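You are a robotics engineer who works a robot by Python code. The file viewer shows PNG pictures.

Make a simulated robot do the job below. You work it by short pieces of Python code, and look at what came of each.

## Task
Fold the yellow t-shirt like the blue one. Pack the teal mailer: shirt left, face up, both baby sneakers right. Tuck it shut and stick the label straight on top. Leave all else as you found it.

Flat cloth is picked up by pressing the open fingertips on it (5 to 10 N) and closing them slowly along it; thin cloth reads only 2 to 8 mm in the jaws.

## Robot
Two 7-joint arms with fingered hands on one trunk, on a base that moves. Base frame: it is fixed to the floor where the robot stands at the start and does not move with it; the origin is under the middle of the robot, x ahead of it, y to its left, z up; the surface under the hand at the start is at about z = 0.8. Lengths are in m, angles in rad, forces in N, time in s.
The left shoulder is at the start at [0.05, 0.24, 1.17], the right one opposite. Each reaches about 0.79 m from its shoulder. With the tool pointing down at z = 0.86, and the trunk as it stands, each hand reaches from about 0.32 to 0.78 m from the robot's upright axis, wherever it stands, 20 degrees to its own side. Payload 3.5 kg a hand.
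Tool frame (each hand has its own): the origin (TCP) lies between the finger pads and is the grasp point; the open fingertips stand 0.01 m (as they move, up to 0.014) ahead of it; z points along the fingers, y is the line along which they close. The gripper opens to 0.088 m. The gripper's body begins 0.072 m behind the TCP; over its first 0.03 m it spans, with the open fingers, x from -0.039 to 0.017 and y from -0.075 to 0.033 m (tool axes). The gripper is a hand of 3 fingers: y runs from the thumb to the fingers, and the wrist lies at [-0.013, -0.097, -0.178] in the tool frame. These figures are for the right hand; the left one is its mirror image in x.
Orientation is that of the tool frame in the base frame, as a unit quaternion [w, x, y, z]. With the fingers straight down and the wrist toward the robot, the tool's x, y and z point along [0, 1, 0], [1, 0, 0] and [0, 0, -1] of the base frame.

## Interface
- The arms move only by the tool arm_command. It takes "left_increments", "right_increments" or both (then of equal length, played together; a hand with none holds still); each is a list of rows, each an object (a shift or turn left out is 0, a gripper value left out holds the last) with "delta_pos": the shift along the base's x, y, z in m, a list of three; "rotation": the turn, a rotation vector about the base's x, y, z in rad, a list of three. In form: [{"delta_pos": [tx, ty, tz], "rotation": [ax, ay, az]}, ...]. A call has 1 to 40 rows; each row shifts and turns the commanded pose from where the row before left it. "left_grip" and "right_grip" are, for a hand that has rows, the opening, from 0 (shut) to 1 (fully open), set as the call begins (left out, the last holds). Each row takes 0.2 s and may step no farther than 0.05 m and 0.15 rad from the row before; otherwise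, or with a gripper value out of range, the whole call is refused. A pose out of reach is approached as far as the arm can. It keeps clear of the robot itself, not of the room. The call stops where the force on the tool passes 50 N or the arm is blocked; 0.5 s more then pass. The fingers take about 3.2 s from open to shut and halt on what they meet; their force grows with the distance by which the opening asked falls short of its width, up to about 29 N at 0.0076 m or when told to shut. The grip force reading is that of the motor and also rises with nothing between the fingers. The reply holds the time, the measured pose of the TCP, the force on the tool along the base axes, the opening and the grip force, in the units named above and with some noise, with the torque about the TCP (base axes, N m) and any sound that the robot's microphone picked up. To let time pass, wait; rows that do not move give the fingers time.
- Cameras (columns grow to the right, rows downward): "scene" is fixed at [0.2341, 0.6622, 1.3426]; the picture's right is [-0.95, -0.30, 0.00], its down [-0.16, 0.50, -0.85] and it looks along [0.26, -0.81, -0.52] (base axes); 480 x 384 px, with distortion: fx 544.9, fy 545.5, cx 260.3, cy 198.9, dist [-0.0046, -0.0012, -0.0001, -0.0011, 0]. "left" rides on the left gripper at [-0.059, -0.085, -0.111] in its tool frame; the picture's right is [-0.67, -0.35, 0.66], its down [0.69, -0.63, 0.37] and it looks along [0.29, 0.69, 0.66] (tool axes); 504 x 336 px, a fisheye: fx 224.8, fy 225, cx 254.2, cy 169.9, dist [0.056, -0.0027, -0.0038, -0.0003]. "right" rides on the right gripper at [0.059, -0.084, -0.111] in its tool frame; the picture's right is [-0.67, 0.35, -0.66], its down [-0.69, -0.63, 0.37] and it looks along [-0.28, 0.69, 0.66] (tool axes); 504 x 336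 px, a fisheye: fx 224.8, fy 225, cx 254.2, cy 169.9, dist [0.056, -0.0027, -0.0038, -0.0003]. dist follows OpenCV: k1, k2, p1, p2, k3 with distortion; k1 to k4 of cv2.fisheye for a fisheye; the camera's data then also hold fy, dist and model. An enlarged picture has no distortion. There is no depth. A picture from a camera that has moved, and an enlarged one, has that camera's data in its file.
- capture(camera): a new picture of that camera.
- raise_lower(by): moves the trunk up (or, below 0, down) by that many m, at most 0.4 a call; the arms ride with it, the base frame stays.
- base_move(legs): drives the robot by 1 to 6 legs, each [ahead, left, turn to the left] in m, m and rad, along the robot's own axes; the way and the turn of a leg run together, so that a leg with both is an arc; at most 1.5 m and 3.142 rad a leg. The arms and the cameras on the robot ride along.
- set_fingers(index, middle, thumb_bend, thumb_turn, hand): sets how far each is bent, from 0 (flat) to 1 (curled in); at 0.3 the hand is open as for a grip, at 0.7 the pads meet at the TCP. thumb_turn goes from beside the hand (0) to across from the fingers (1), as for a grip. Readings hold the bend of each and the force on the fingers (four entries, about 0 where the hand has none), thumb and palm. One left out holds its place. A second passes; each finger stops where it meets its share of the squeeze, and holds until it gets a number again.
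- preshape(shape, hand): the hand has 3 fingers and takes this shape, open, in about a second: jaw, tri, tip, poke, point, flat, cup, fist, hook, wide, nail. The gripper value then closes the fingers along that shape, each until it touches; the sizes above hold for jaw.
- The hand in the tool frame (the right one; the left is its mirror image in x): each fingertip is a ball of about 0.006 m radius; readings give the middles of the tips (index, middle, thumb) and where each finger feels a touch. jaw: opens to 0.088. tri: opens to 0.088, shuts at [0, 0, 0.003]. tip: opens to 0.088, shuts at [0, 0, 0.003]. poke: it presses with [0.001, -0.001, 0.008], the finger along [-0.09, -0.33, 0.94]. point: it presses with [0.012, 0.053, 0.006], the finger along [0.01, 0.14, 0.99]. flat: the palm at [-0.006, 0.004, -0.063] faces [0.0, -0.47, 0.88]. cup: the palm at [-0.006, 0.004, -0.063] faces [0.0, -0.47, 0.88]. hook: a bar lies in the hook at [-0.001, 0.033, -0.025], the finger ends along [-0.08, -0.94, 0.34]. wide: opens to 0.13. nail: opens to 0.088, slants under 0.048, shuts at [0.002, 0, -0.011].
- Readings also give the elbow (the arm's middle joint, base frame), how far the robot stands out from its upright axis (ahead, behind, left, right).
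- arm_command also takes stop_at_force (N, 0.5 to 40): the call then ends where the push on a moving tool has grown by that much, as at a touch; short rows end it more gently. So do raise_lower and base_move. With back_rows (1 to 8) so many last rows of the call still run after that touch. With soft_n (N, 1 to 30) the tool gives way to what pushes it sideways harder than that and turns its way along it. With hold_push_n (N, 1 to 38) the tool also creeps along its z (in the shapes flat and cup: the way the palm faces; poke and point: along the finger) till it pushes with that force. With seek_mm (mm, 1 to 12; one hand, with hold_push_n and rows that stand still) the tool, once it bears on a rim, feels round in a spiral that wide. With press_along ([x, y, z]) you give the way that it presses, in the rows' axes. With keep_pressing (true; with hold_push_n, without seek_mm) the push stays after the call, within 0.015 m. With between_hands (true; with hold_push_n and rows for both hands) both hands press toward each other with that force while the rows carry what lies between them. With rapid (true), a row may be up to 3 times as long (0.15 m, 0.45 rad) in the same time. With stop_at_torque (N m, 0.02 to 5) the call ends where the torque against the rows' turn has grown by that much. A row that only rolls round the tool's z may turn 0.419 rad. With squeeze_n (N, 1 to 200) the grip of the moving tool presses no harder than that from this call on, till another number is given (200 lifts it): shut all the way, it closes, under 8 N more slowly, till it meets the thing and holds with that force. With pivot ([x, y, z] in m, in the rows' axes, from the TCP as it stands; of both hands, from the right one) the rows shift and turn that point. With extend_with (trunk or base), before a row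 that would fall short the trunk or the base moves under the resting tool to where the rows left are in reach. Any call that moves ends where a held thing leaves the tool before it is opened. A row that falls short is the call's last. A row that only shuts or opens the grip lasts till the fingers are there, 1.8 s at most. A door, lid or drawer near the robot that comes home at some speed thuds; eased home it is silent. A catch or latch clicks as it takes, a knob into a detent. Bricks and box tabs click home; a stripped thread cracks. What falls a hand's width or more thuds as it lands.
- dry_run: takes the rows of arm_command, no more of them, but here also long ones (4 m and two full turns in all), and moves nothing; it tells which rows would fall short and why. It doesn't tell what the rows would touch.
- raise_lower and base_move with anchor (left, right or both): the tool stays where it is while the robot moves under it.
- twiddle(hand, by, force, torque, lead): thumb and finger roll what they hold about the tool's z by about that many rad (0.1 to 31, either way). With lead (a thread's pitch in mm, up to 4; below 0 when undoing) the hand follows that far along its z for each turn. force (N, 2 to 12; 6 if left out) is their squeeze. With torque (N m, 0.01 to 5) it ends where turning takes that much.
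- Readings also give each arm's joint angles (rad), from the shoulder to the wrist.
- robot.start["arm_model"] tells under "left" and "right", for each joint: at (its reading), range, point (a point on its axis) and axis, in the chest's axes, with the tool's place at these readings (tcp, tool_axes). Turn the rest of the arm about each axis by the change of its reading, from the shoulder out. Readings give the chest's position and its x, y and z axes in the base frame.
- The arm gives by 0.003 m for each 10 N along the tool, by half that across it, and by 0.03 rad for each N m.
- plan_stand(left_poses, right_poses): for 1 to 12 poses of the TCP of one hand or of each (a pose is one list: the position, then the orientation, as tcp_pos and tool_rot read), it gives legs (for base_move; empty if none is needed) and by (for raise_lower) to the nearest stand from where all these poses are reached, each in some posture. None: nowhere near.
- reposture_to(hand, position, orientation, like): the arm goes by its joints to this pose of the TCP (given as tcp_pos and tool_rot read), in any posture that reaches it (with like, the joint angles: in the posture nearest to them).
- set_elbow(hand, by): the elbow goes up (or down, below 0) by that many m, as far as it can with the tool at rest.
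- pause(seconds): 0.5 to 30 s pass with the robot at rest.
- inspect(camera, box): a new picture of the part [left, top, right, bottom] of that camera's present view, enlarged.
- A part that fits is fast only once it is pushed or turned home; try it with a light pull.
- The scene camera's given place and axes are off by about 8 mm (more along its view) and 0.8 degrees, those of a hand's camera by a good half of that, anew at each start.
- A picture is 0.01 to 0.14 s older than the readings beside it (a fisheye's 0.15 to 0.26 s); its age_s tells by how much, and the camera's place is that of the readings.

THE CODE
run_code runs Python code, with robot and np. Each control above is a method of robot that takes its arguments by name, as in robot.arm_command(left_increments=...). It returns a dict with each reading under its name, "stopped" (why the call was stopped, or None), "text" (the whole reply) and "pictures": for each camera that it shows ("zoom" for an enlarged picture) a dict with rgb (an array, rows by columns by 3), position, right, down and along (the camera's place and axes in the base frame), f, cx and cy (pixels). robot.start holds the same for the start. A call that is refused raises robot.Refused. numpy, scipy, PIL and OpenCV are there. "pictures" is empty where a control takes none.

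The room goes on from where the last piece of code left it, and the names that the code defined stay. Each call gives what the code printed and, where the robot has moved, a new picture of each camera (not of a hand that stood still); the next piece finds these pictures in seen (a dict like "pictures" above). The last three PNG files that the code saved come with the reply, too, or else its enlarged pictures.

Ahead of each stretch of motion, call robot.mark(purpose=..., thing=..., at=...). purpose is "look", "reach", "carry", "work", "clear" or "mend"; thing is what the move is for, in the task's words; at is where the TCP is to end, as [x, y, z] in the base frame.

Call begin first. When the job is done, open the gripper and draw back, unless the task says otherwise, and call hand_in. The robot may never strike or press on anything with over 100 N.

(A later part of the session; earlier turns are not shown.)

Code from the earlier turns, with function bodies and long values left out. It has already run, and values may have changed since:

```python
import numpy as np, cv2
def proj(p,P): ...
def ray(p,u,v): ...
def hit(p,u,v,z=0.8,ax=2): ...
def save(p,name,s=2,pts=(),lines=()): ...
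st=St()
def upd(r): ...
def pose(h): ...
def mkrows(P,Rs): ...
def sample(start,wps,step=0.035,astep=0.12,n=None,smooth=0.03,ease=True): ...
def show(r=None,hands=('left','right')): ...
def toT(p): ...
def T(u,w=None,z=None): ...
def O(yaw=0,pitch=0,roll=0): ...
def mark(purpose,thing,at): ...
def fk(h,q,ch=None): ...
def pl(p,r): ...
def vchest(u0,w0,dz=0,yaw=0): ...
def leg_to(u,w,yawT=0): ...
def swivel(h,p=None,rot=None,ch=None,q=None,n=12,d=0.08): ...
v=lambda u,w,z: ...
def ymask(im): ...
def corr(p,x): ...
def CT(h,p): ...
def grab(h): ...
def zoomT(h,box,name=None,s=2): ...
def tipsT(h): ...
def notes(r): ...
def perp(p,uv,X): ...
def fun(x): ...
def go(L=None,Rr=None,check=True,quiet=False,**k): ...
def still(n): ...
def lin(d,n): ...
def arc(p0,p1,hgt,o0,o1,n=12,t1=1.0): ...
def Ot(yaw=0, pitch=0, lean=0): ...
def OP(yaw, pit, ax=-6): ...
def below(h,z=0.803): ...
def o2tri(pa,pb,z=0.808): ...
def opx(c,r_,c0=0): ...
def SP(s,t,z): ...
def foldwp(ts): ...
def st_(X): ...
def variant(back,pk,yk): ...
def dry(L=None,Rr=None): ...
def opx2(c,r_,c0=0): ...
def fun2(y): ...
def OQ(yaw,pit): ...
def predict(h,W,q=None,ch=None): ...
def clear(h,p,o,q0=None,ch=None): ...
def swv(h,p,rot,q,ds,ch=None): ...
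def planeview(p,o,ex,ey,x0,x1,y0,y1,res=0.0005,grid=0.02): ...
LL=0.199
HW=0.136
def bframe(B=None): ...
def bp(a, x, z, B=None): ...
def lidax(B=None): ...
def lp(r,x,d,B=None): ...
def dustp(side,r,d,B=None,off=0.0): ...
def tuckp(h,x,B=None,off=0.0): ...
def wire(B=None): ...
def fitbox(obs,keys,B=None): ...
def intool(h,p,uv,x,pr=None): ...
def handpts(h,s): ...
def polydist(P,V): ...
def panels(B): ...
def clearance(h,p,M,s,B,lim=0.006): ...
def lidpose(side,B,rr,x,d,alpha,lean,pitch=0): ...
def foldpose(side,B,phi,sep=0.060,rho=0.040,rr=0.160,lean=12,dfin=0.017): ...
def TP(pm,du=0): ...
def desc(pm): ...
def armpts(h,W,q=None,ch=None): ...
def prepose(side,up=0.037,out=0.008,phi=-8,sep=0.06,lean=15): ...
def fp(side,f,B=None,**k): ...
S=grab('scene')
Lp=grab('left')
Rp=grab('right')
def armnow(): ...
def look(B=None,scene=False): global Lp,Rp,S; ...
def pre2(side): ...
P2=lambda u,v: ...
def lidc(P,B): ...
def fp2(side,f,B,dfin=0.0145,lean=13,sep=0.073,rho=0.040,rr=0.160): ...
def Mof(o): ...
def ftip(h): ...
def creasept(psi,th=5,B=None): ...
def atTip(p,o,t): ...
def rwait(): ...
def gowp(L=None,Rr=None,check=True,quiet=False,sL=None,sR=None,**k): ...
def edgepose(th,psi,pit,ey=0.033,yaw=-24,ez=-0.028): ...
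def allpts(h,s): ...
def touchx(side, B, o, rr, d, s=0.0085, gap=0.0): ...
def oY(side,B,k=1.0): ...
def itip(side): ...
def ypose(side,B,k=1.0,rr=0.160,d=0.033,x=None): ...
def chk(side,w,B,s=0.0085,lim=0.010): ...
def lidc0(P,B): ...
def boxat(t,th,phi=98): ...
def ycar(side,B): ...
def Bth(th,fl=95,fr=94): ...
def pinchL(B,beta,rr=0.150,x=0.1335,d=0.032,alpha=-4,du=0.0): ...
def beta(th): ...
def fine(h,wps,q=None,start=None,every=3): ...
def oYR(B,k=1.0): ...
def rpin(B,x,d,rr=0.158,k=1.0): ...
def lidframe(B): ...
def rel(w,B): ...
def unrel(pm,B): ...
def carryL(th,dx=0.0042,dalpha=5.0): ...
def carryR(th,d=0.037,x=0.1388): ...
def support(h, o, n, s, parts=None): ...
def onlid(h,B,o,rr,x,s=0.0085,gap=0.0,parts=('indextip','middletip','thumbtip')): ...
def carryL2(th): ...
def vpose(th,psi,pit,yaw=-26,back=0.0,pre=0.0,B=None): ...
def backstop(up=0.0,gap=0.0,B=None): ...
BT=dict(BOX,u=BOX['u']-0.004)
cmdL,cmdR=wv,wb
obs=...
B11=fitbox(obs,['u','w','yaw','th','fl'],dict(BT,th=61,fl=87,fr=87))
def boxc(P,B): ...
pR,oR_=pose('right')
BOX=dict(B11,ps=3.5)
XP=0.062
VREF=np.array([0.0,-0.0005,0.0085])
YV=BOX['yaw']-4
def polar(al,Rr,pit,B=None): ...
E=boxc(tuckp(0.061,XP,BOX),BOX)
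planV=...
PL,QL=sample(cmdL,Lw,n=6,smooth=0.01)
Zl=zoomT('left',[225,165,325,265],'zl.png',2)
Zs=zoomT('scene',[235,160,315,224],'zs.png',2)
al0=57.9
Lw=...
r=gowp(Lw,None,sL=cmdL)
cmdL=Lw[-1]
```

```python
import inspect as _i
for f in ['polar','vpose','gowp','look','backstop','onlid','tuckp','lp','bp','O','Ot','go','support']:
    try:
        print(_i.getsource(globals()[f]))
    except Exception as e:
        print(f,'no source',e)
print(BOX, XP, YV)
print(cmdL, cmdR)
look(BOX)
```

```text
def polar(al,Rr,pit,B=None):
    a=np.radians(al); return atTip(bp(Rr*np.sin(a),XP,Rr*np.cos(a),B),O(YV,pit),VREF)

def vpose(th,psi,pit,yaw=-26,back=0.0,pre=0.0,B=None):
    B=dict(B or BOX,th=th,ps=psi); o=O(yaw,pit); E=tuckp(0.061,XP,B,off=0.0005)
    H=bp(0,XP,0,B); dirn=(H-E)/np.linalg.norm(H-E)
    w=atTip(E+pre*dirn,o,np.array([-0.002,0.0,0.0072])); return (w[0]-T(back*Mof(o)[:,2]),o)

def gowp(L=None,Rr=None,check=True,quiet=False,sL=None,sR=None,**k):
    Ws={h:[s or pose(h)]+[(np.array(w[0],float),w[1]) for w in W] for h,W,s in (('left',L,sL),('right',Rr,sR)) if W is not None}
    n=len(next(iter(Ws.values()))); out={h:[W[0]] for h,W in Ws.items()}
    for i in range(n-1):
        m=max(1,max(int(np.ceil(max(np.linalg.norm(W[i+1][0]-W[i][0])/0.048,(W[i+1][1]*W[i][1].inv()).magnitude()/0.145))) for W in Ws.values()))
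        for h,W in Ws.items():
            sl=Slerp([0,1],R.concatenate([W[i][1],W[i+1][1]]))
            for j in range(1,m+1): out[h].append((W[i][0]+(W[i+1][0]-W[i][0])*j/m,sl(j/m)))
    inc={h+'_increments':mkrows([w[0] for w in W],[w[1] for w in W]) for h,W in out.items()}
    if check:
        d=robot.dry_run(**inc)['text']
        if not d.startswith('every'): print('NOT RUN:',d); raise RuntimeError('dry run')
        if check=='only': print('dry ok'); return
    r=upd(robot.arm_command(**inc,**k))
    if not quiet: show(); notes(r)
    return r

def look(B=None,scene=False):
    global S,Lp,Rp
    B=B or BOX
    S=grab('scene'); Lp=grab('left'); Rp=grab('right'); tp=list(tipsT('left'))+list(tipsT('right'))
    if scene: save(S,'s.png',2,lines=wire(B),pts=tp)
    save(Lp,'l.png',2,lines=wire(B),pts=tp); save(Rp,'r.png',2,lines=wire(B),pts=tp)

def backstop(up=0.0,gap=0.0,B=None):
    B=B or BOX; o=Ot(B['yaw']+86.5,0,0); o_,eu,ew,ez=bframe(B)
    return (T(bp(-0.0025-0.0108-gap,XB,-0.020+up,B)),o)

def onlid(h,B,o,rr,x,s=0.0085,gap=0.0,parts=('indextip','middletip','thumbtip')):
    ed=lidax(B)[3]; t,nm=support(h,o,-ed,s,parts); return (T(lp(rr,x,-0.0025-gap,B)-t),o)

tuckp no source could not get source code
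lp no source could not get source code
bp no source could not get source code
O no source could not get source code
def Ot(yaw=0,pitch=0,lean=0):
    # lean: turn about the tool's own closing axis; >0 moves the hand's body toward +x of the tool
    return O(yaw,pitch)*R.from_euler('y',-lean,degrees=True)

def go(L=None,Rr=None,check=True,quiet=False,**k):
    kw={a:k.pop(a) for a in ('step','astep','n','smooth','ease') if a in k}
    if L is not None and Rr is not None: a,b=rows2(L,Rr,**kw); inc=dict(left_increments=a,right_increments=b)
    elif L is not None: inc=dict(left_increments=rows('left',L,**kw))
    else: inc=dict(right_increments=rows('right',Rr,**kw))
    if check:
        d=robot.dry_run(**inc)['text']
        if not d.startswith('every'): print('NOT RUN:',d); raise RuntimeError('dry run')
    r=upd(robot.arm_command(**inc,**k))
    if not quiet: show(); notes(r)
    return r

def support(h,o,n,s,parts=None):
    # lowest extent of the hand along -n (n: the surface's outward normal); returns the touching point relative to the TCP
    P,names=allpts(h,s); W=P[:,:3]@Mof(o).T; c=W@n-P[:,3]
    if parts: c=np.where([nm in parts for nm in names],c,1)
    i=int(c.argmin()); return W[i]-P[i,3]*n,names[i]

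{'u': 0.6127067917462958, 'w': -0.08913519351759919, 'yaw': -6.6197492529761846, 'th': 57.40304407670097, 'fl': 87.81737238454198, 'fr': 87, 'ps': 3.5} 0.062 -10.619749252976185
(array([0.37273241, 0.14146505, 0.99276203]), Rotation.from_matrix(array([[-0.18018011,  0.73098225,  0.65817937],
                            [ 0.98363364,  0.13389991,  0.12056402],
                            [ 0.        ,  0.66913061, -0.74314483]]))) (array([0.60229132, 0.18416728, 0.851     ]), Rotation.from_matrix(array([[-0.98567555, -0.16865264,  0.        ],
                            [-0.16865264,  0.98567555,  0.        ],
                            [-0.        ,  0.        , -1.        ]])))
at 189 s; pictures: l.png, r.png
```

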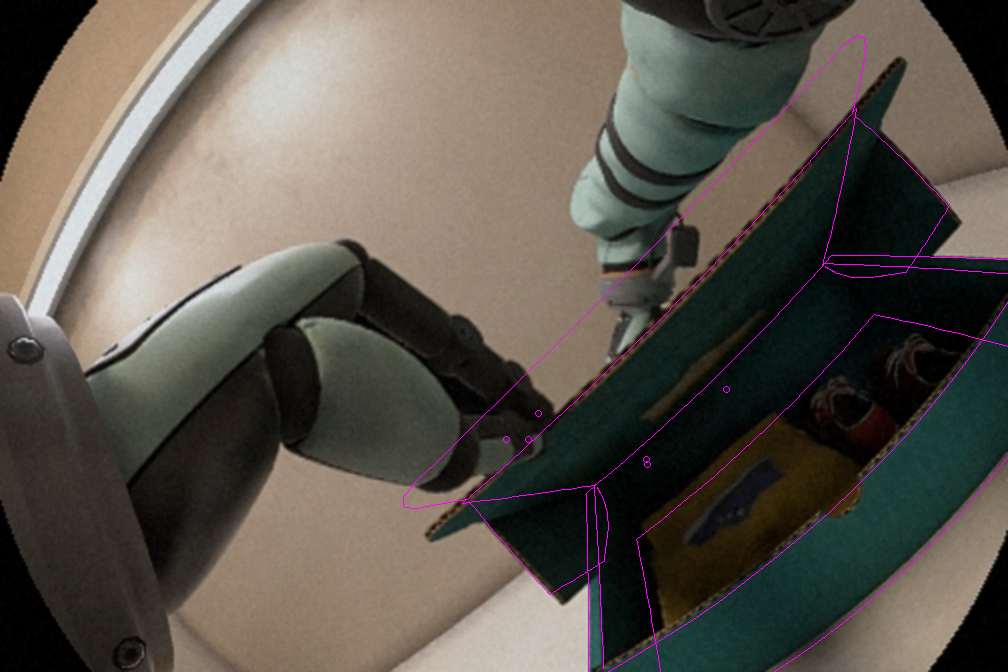

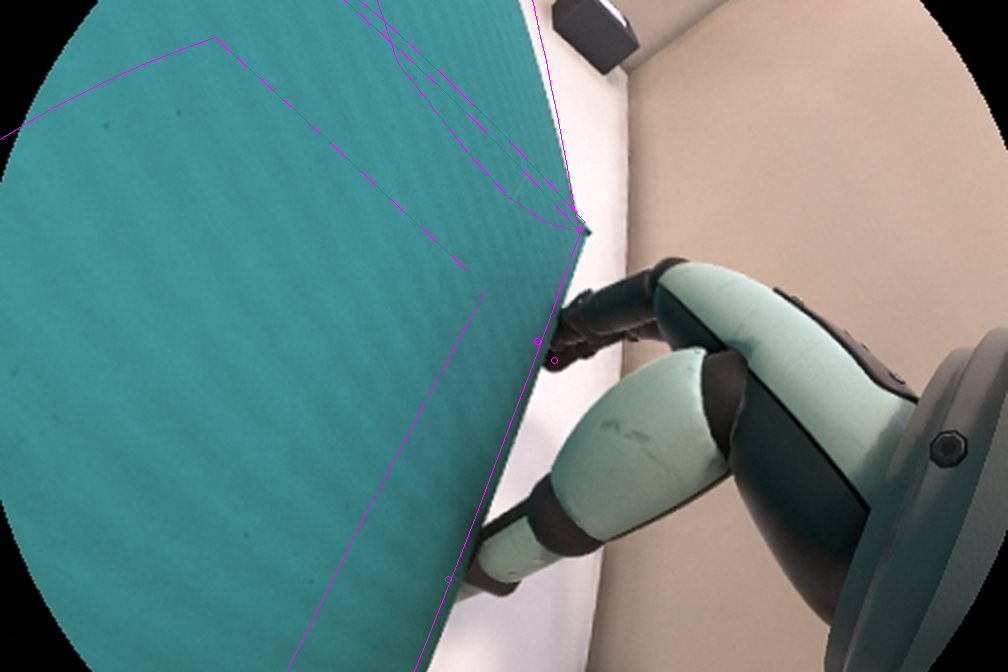

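```python
print(st.r.get('left_force'), st.r.get('right_force'))
Lw=[polar(63.3,0.2425,44),polar(64.5,0.239,46)]
mark('work','tuck flap of the teal mailer',Lw[-1][0])
r=gowp(Lw,None,sL=cmdL); cmdL=Lw[-1]
print(r.get('left_touch')); print(r.get('right_touch'))
look(BOX,scene=True)
```

```text
[-13.9, -3.3, 10.7] [12.2, 1.0, -0.6]
t 189.9 stopped None base [-0.0533, 0.1882, 0.362] trunk [-0.249, 0.205]
  left T [ 0.3903 -0.0012  0.9866] yaw/pitch/roll [-10.8  46.1   0.1] F [-22.2   2.8  13. ] w 0.0 gf 5.3 ff [0.0, 0.0, 0.0, 0.1, 26.9, 0.0] elbT [0.331 0.302 1.072]
  right T [ 0.6302 -0.0446  0.8517] yaw/pitch/roll [78.9  0.2  0.6] F [18.8 -3.5 -0.5] w 0.0834 gf 1.3 ff [9.5, 0.0, 0.0, 0.1, 7.7, 0.1] elbT [ 0.339 -0.144  1.067]
NOTES ["left joints allow a turn about the tool's z of: [1.396, -0.349]", 'stops so far: 1']
[None, None, [0.0009, -0.0023, 0.0054]]
[[0.0073, 0.0383, -0.017], None, [0.0013, -0.0418, -0.0181]]
at 190 s; pictures: scene, left, s.png, l.png, r.png
```

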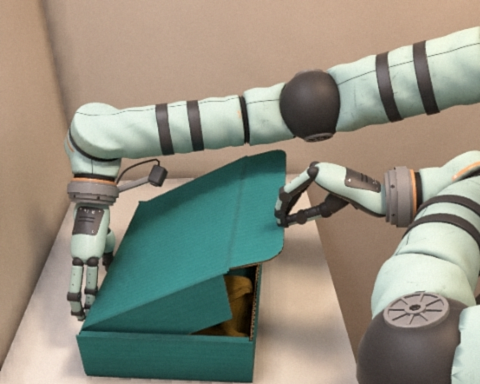

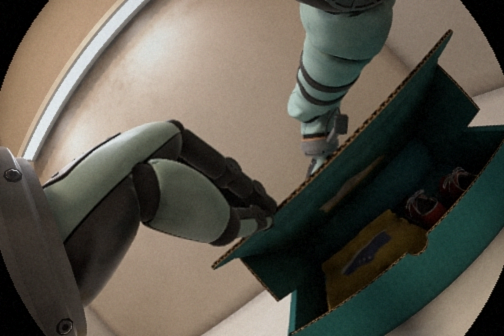

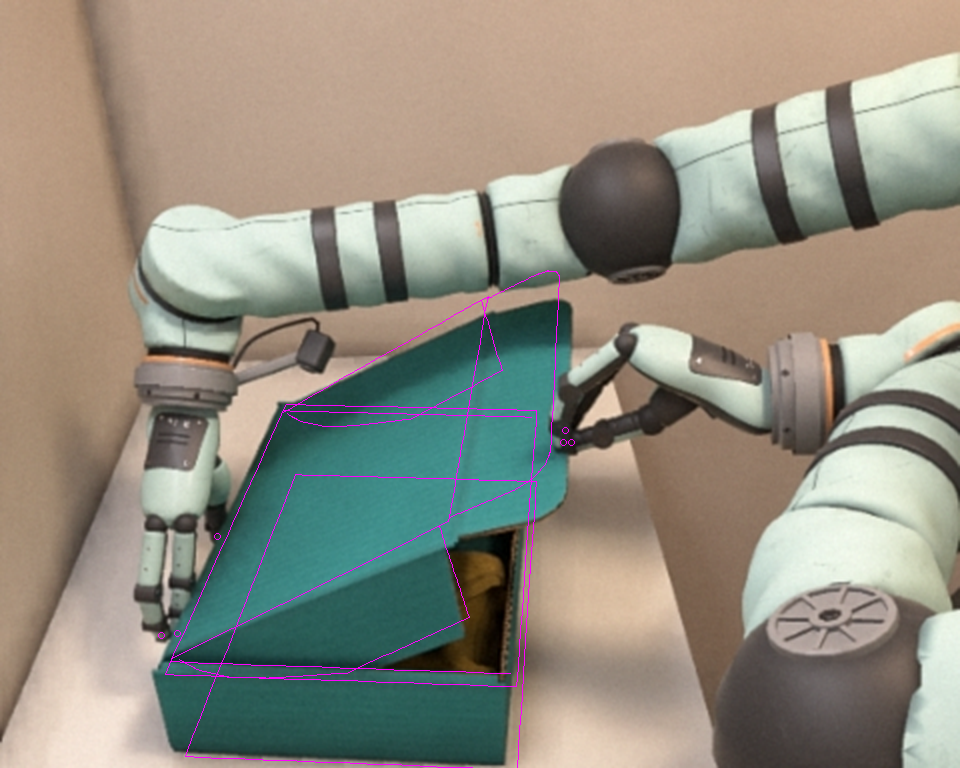

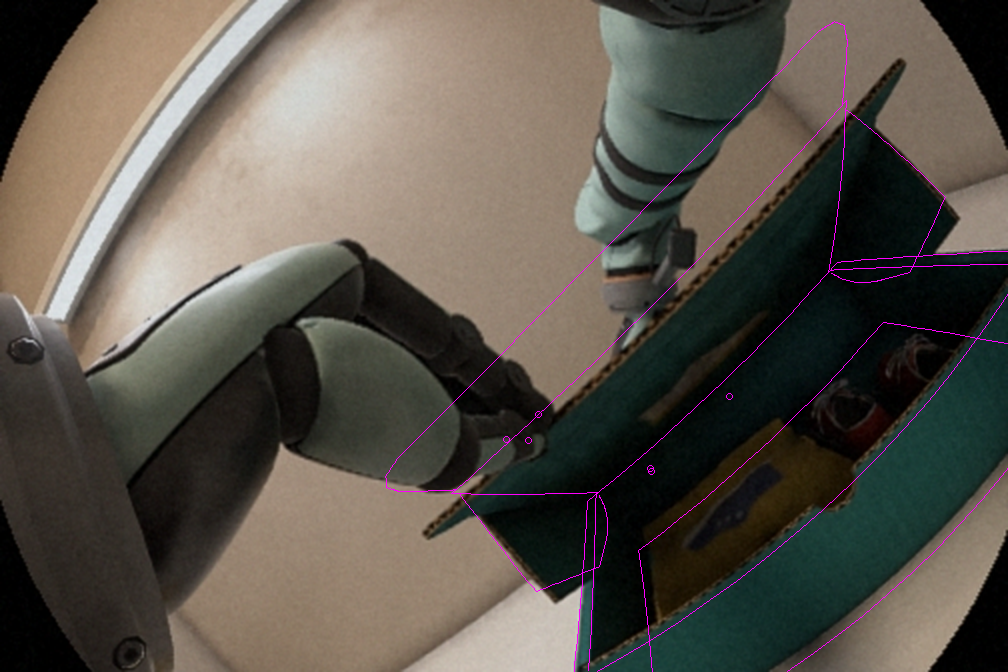

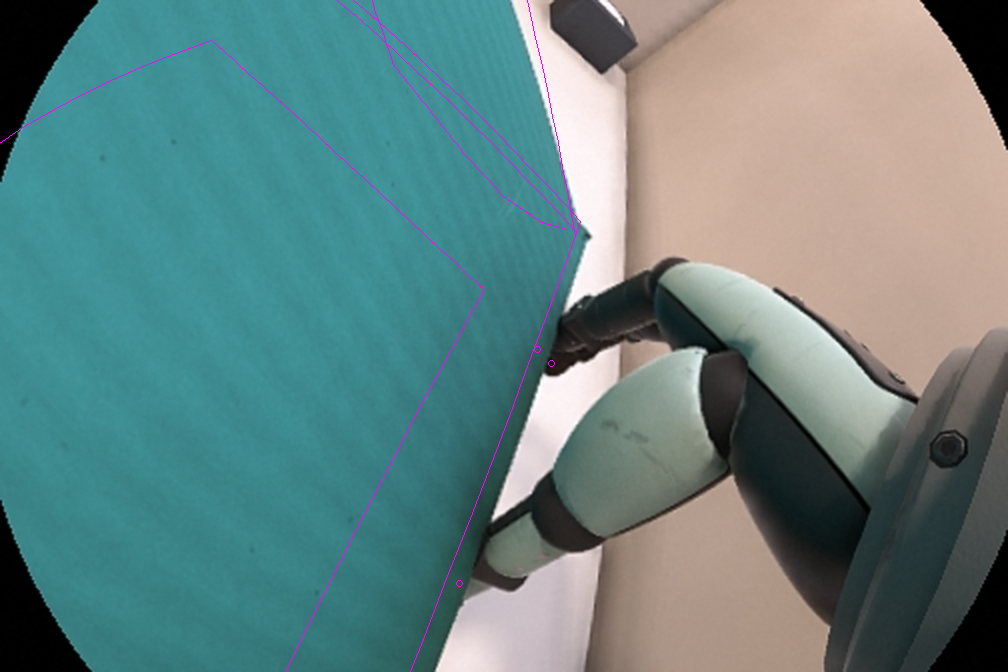

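```python
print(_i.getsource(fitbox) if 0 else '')
Z=zoomT('scene',[180,130,330,290],'z.png',2)
Z2=zoomT('left',[190,190,330,330],'z2.png',2)
Z3=zoomT('left',[380,10,504,150],'z3.png',2)
print(Z['rgb'].shape,Z2['rgb'].shape)
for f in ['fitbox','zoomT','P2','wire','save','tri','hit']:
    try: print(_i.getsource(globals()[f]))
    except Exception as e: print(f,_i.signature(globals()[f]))
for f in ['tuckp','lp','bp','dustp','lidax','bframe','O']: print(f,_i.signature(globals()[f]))
```

```text
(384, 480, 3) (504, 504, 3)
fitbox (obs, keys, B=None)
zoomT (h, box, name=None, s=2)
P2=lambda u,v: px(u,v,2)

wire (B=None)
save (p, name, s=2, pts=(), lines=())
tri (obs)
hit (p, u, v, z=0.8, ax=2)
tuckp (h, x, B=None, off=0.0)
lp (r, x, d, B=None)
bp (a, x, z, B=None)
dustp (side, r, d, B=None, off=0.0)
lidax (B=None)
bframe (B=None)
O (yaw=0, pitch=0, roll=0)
at 190 s; pictures: z.png, z2.png, z3.png
```

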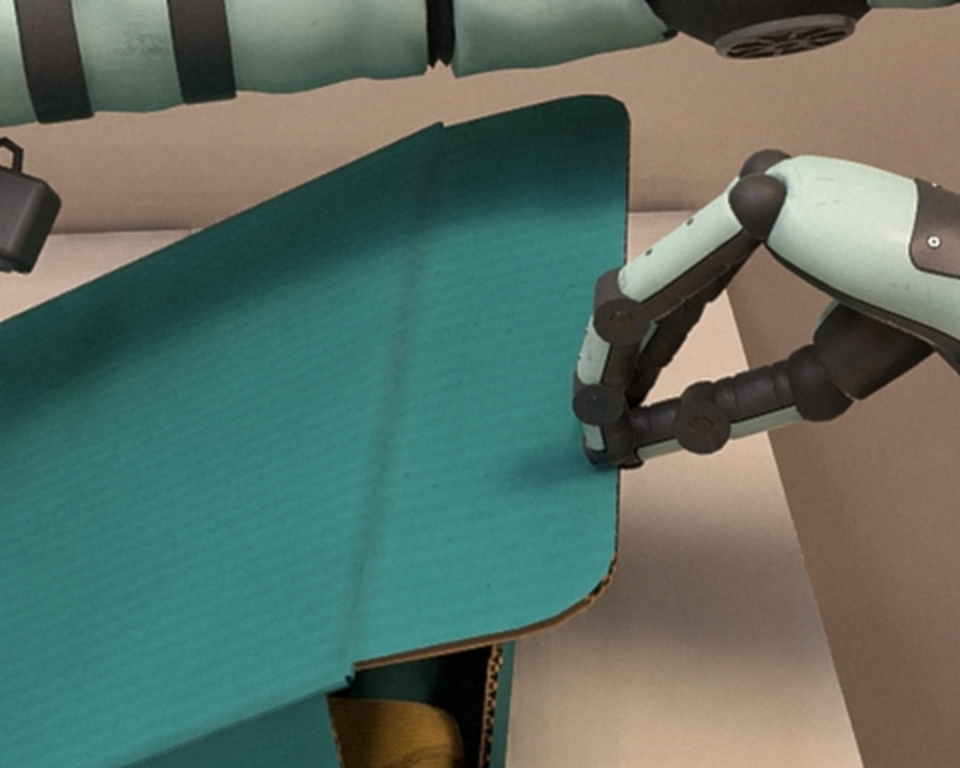

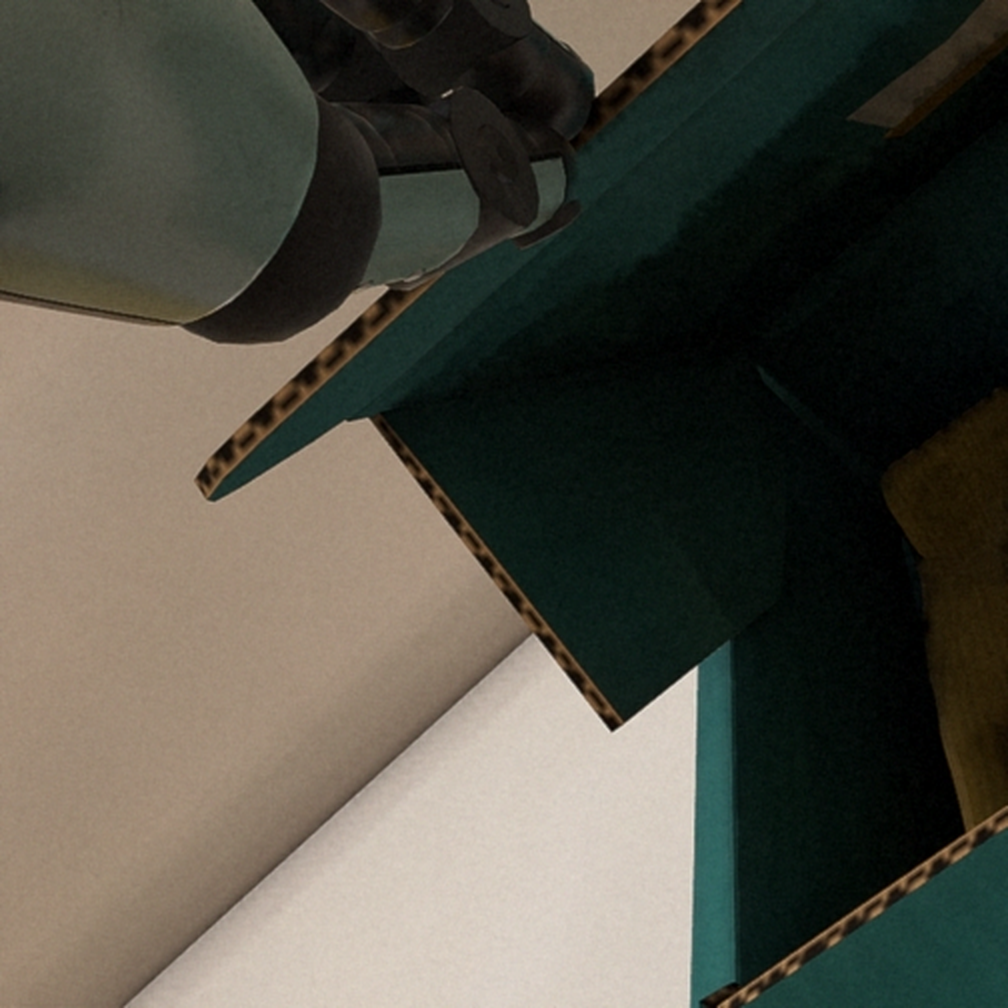

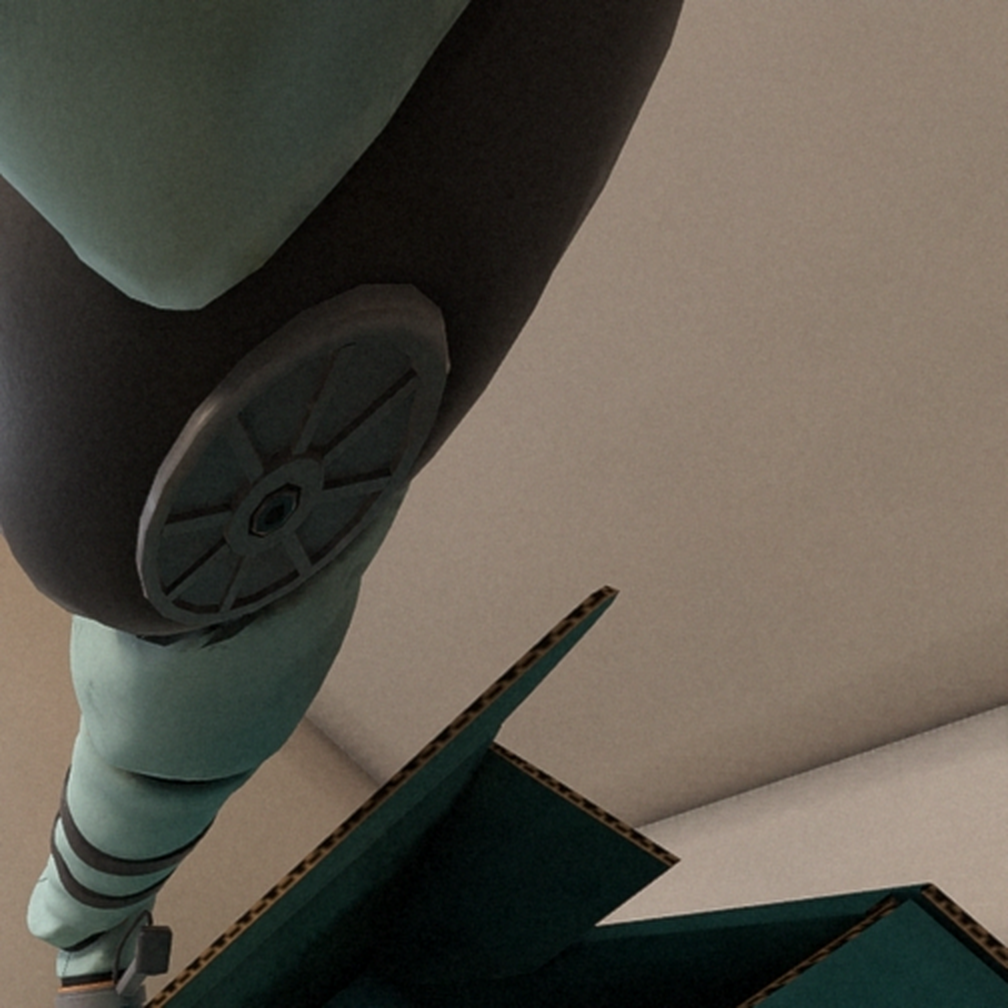

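```python
def boxhit(p,u,v,x,B=None):
    B=B or BOX; o_,eu,ew,ez=bframe(B)
    c,d=ray(p,*P2(u,v)) if isinstance(ray(p,*P2(u,v)),tuple) else (p['position'],ray(p,*P2(u,v)))
    c=toT(np.array(c)); d=toT(np.array(d))
    t=(x-(c-o_)@ew)/(d@ew); q=c+t*d-o_
    return np.array([q@eu,q@ew,q@ez])
print(bframe(BOX))
for nm,p,u,v,x in [('crease near',Z,354,665,0.146),('flap side',Z,540,627,0.146),('crease far',Z,441,124,-0.146),('flap far side',Z,565,97,-0.146),('hinge near',S,157,668,0.149),('hinge far',S,281,403,-0.149),('front corner',S,521,687,0.149)]:
    print(nm,boxhit(p,u,v,x).round(4))
print(bp(0.1,0,0),bp(0,0,0))
w=pose('left'); print(toT(w[0]),toT(cmdL[0]))
```

```text
(array([ 0.61270679, -0.08913519,  0.871     ]), array([ 0.99333309, -0.11527955,  0.        ]), array([0.11527955, 0.99333309, 0.        ]), array([0., 0., 1.]))
crease near [-0.1164  0.146   0.2428]
flap side [-0.1428  0.146   0.2428]
crease far [-0.2158 -0.146   0.1681]
flap far side [-0.2486 -0.146   0.1705]
hinge near [-0.0183  0.149   0.2184]
hinge far [-0.0845 -0.149   0.1277]
front corner [-0.1366  0.149   0.1715]
[ 0.51337348 -0.07760724  0.871     ] [ 0.61270679 -0.08913519  0.871     ]
[ 0.39031161 -0.00115166  0.9866    ] [ 0.39990613 -0.00161787  0.98015642]
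at 190 s; pictures: none, as the robot has not moved
```

```python
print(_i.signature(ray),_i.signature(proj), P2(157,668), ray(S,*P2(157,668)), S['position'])
print(proj(S,T(bp(0,0.149,0))), proj(S,bp(0,0.149,0)))
print(hit(S,*P2(157,668),0.871))
print(T(1,0,0),toT(np.array([1,0,0.])))
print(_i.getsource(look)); 
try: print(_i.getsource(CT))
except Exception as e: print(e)
```

```text
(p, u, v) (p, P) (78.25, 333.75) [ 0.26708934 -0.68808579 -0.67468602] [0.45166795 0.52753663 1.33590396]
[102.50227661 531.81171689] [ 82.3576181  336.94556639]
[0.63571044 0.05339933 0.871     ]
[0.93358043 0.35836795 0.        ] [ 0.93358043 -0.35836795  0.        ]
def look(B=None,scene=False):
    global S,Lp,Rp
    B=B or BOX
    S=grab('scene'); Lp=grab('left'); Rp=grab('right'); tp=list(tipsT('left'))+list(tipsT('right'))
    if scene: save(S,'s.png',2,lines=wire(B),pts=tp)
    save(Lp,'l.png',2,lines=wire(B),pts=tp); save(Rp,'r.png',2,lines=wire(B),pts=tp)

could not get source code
at 190 s; pictures: none, as the robot has not moved
```

```python
def boxhit(p,u,v,x,B=None):
    B=B or BOX; o_,eu,ew,ez=bframe(B)
    c=np.array(p['position']); d=ray(p,*P2(u,v))
    t=(x-(c-o_)@ew)/(d@ew); q=c+t*d-o_
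    return np.array([-(q@eu),q@ew,q@ez])
for nm,p,u,v,x in [('crease near',Z,354,665,0.146),('flap side',Z,540,627,0.146),('crease far',Z,441,124,-0.146),('flap far side',Z,565,97,-0.146),('hinge near',S,157,668,0.149),('hinge far',S,281,403,-0.149),('front corner',S,521,687,0.149),('bottom back',S,172,750,0.149),('bottom front',S,505,764,0.149)]:
    print(nm,boxhit(p,u,v,x).round(4))
```

```text
crease near [0.1737 0.146  0.1049]
flap side [0.2143 0.146  0.1168]
crease far [ 0.1713 -0.146   0.0893]
flap far side [ 0.2105 -0.146   0.0996]
hinge near [-0.0039  0.149   0.0049]
hinge far [-0.004  -0.149   0.0012]
front corner [0.2066 0.149  0.0001]
bottom back [-0.0071  0.149  -0.0643]
bottom front [ 0.1967  0.149  -0.0653]
at 190 s; pictures: none, as the robot has not moved
```

```python
Lw=[polar(66,0.2365,49),polar(67.5,0.234,52)]
mark('work','tuck flap of the teal mailer',Lw[-1][0])
r=gowp(Lw,None,sL=cmdL,stop_at_force=11); cmdL=Lw[-1]
print(r['stopped'],r.get('left_touch')); print(r.get('right_touch'))
look(BOX,scene=True)
```

```text
t 191.0 stopped None base [-0.0532, 0.1882, 0.362] trunk [-0.249, 0.205]
  left T [ 0.3953 -0.0009  0.9684] yaw/pitch/roll [-10.6  52.1   0.3] F [-10.1  -0.5   5.3] w 0.0 gf 4.6 ff [0.0, 3.6, 0.1, 0.0, 13.2, 0.0] elbT [0.322 0.304 1.052]
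  right T [ 0.6314 -0.0453  0.851 ] yaw/pitch/roll [79.   0.2  0.6] F [12.1 -3.9  1.4] w 0.0848 gf 0.6 ff [5.7, 0.0, 0.0, 0.1, 5.5, 0.0] elbT [ 0.338 -0.147  1.066]
NOTES ["left joints allow a turn about the tool's z of: [1.047, -0.349]", 'stops so far: 1']
None [None, [0.0115, 0.0005, 0.0074], [0.0005, -0.0037, 0.0062]]
[[0.0085, 0.0407, -0.0173], None, [0.0033, -0.0418, -0.0184]]
at 191 s; pictures: scene, left, s.png, l.png, r.png
```

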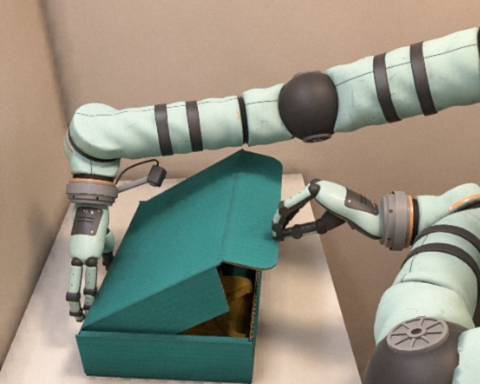

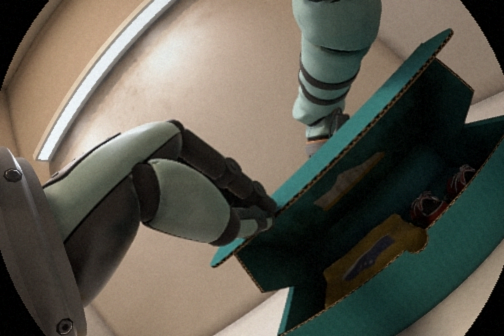

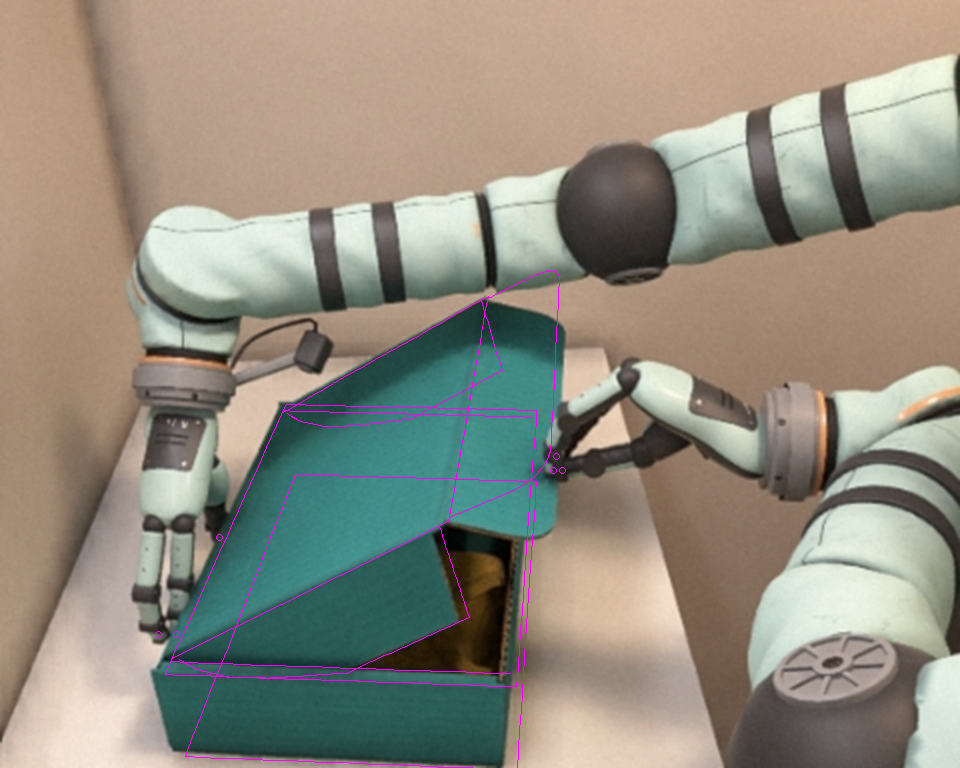

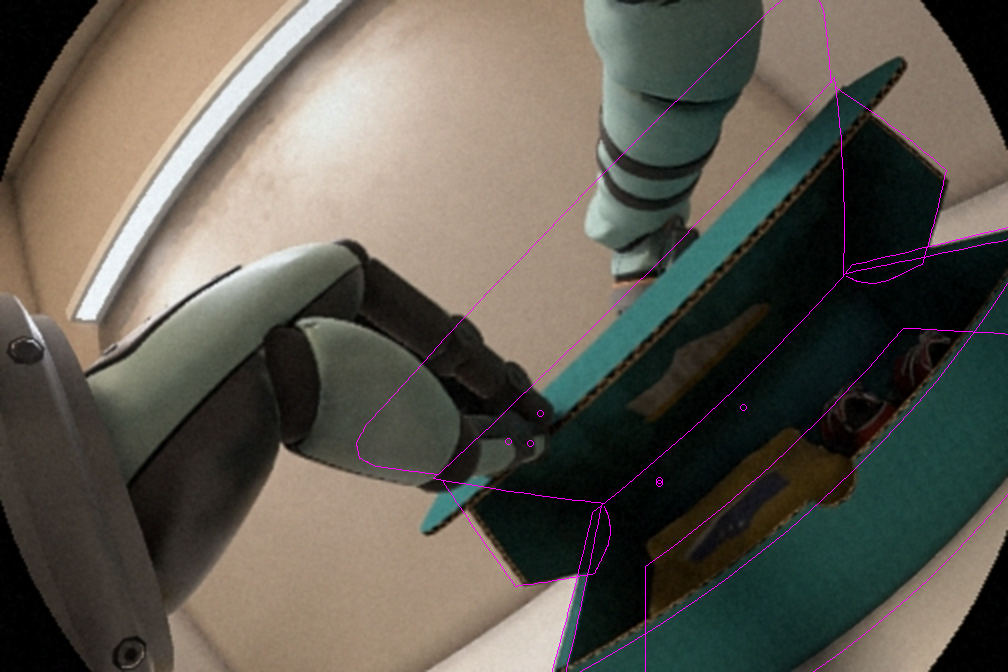

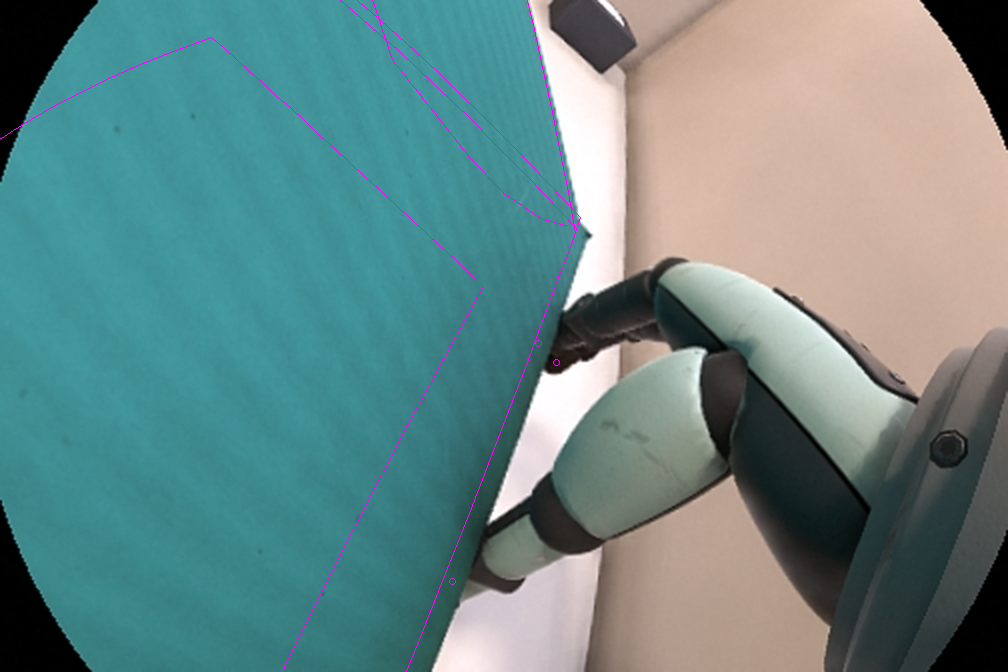

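```python
Lw=[polar(69.5,0.230,54),polar(71.5,0.225,56),polar(73.3,0.219,58),polar(74.8,0.212,60)]
mark('work','tuck flap of the teal mailer',Lw[-1][0])
r=gowp(Lw,None,sL=cmdL); cmdL=Lw[-1]
print(r['stopped'],r.get('left_touch')); print(r.get('right_touch'))
B1=dict(BOX,u=BOX['u']+0.004,th=59,ps=80)
look(B1,scene=True)
```

```text
t 192.2 stopped None base [-0.0534, 0.1882, 0.362] trunk [-0.249, 0.205]
  left T [ 0.4069 -0.002   0.9335] yaw/pitch/roll [-10.5  60.3   0.4] F [-5.8 -2.   5. ] w 0.0 gf 9.8 ff [0.1, 7.1, 0.1, 0.1, 0.1, 0.0] elbT [0.307 0.303 1.026]
  right T [ 0.6303 -0.0446  0.8509] yaw/pitch/roll [79.1  0.2  0.4] F [ 6.7 -2.9  0.9] w 0.0848 gf 0.3 ff [2.7, 0.0, 0.1, 0.1, 3.4, 0.0] elbT [ 0.337 -0.149  1.064]
NOTES ["left joints allow a turn about the tool's z of: [0.873, -0.349]", 'stops so far: 1']
None [None, [0.0103, -0.0012, 0.0076], None]
[[0.0104, 0.0397, -0.0157], None, [0.0047, -0.0423, -0.0181]]
at 192 s; pictures: scene, left, s.png, l.png, r.png
```

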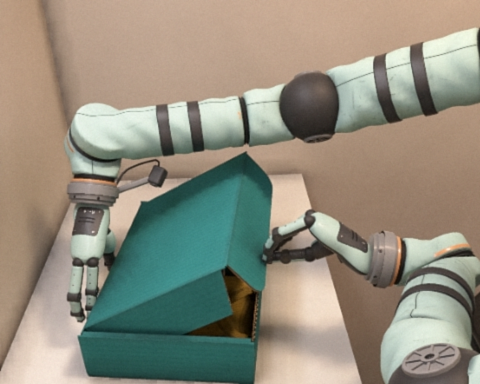

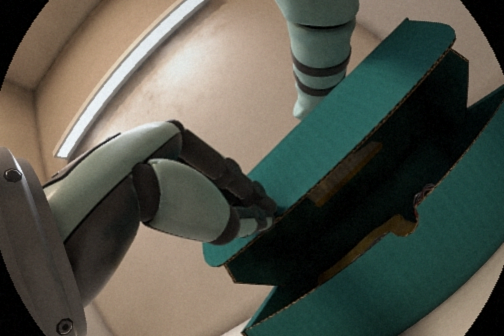

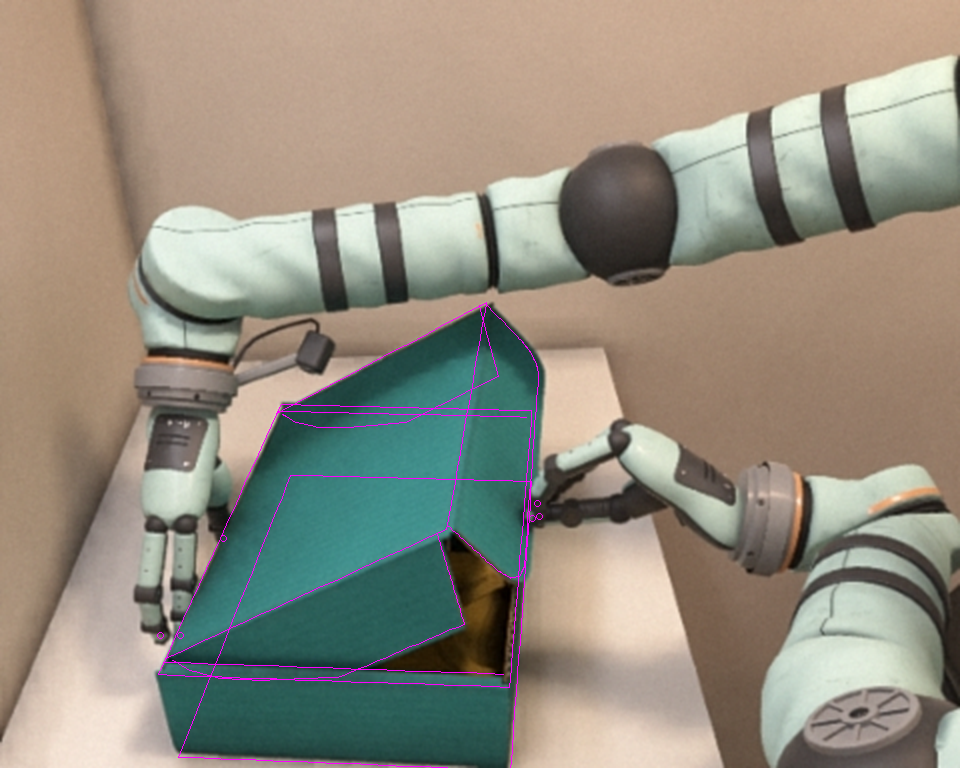

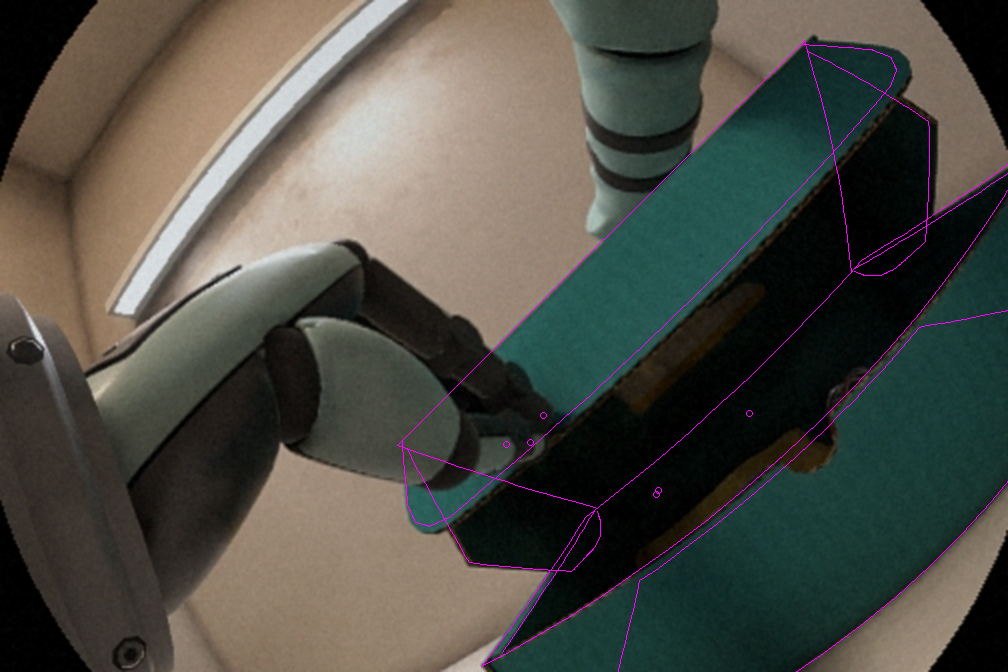

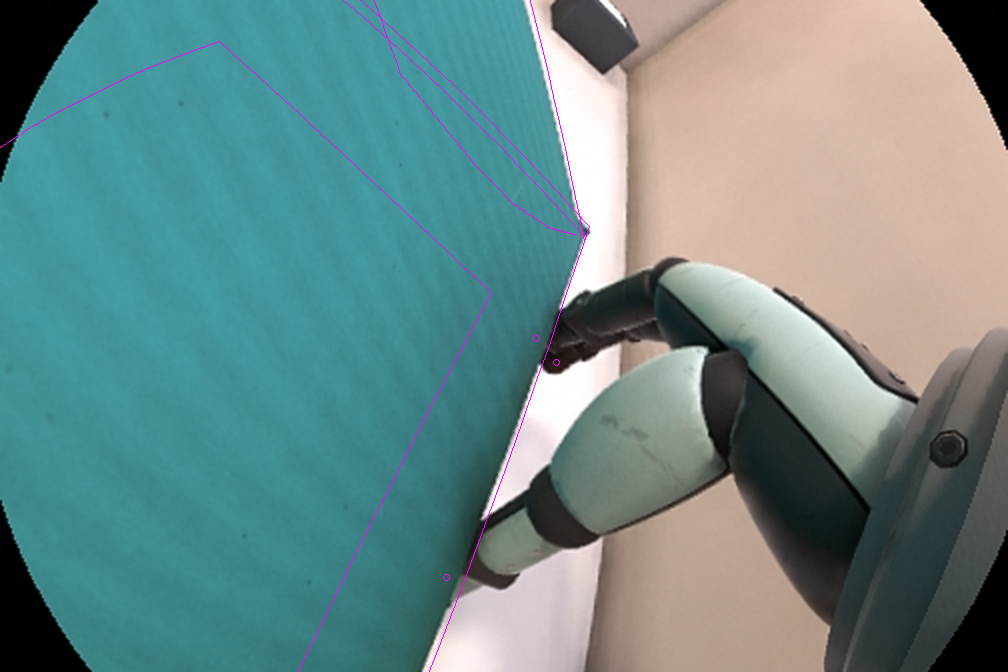

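```python
Z=zoomT('scene',[205,200,325,320],'z.png',2)
Z2=zoomT('left',[215,165,325,275],'z2.png',2)
print({k:v for k,v in st.r.items() if k.startswith('left') and k not in('left_joints',)})
print(tipsT('left'))
def toB(p,B=None):
    o_,eu,ew,ez=bframe(B or BOX); q=np.array(p)-o_; return np.array([-(q@eu),q@ew,q@ez])
print([toB(t,B1).round(4) for t in tipsT('left')])
```

```text
{'left_tcp_pos': [0.3806, 0.144, 0.9335], 'left_tool_rot': [0.319, 0.554, 0.664, 0.388], 'left_force': [-4.7, -4.0, 5.0], 'left_ft_torque': [-0.04, 0.24, 0.57], 'left_grip_width': 0.0, 'left_finger_force': 9.8, 'left_shape': 'jaw', 'left_bend': [0.71, 0.71, 0.7, 1.0], 'left_finger forces': [0.1, 7.1, 0.1, 0.1, 0.1, 0.0], 'left_fingertips': [[-0.0067, 0.0002, 0.0033], [0.0102, 0.0018, 0.0035], [0.0015, -0.0043, 0.003]], 'left_touch': [None, [0.0103, -0.0012, 0.0076], None], 'left_joint angles': [1.255, -0.161, -1.728, 1.494, 0.339, -2.396, 2.704], 'left_elbow': [0.178, 0.393, 1.026], "left joints allow a turn about the tool's z of": [0.873, -0.349]}
[[ 0.40862602 -0.00907748  0.93199672]
 [ 0.41264602  0.0073572   0.9333934 ]
 [ 0.40767173 -0.00053846  0.92828802]]
[array([0.2159, 0.0555, 0.061 ]), array([0.2138, 0.0723, 0.0624]), array([0.2179, 0.0639, 0.0573])]
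at 192 s; pictures: z.png, z2.png
```

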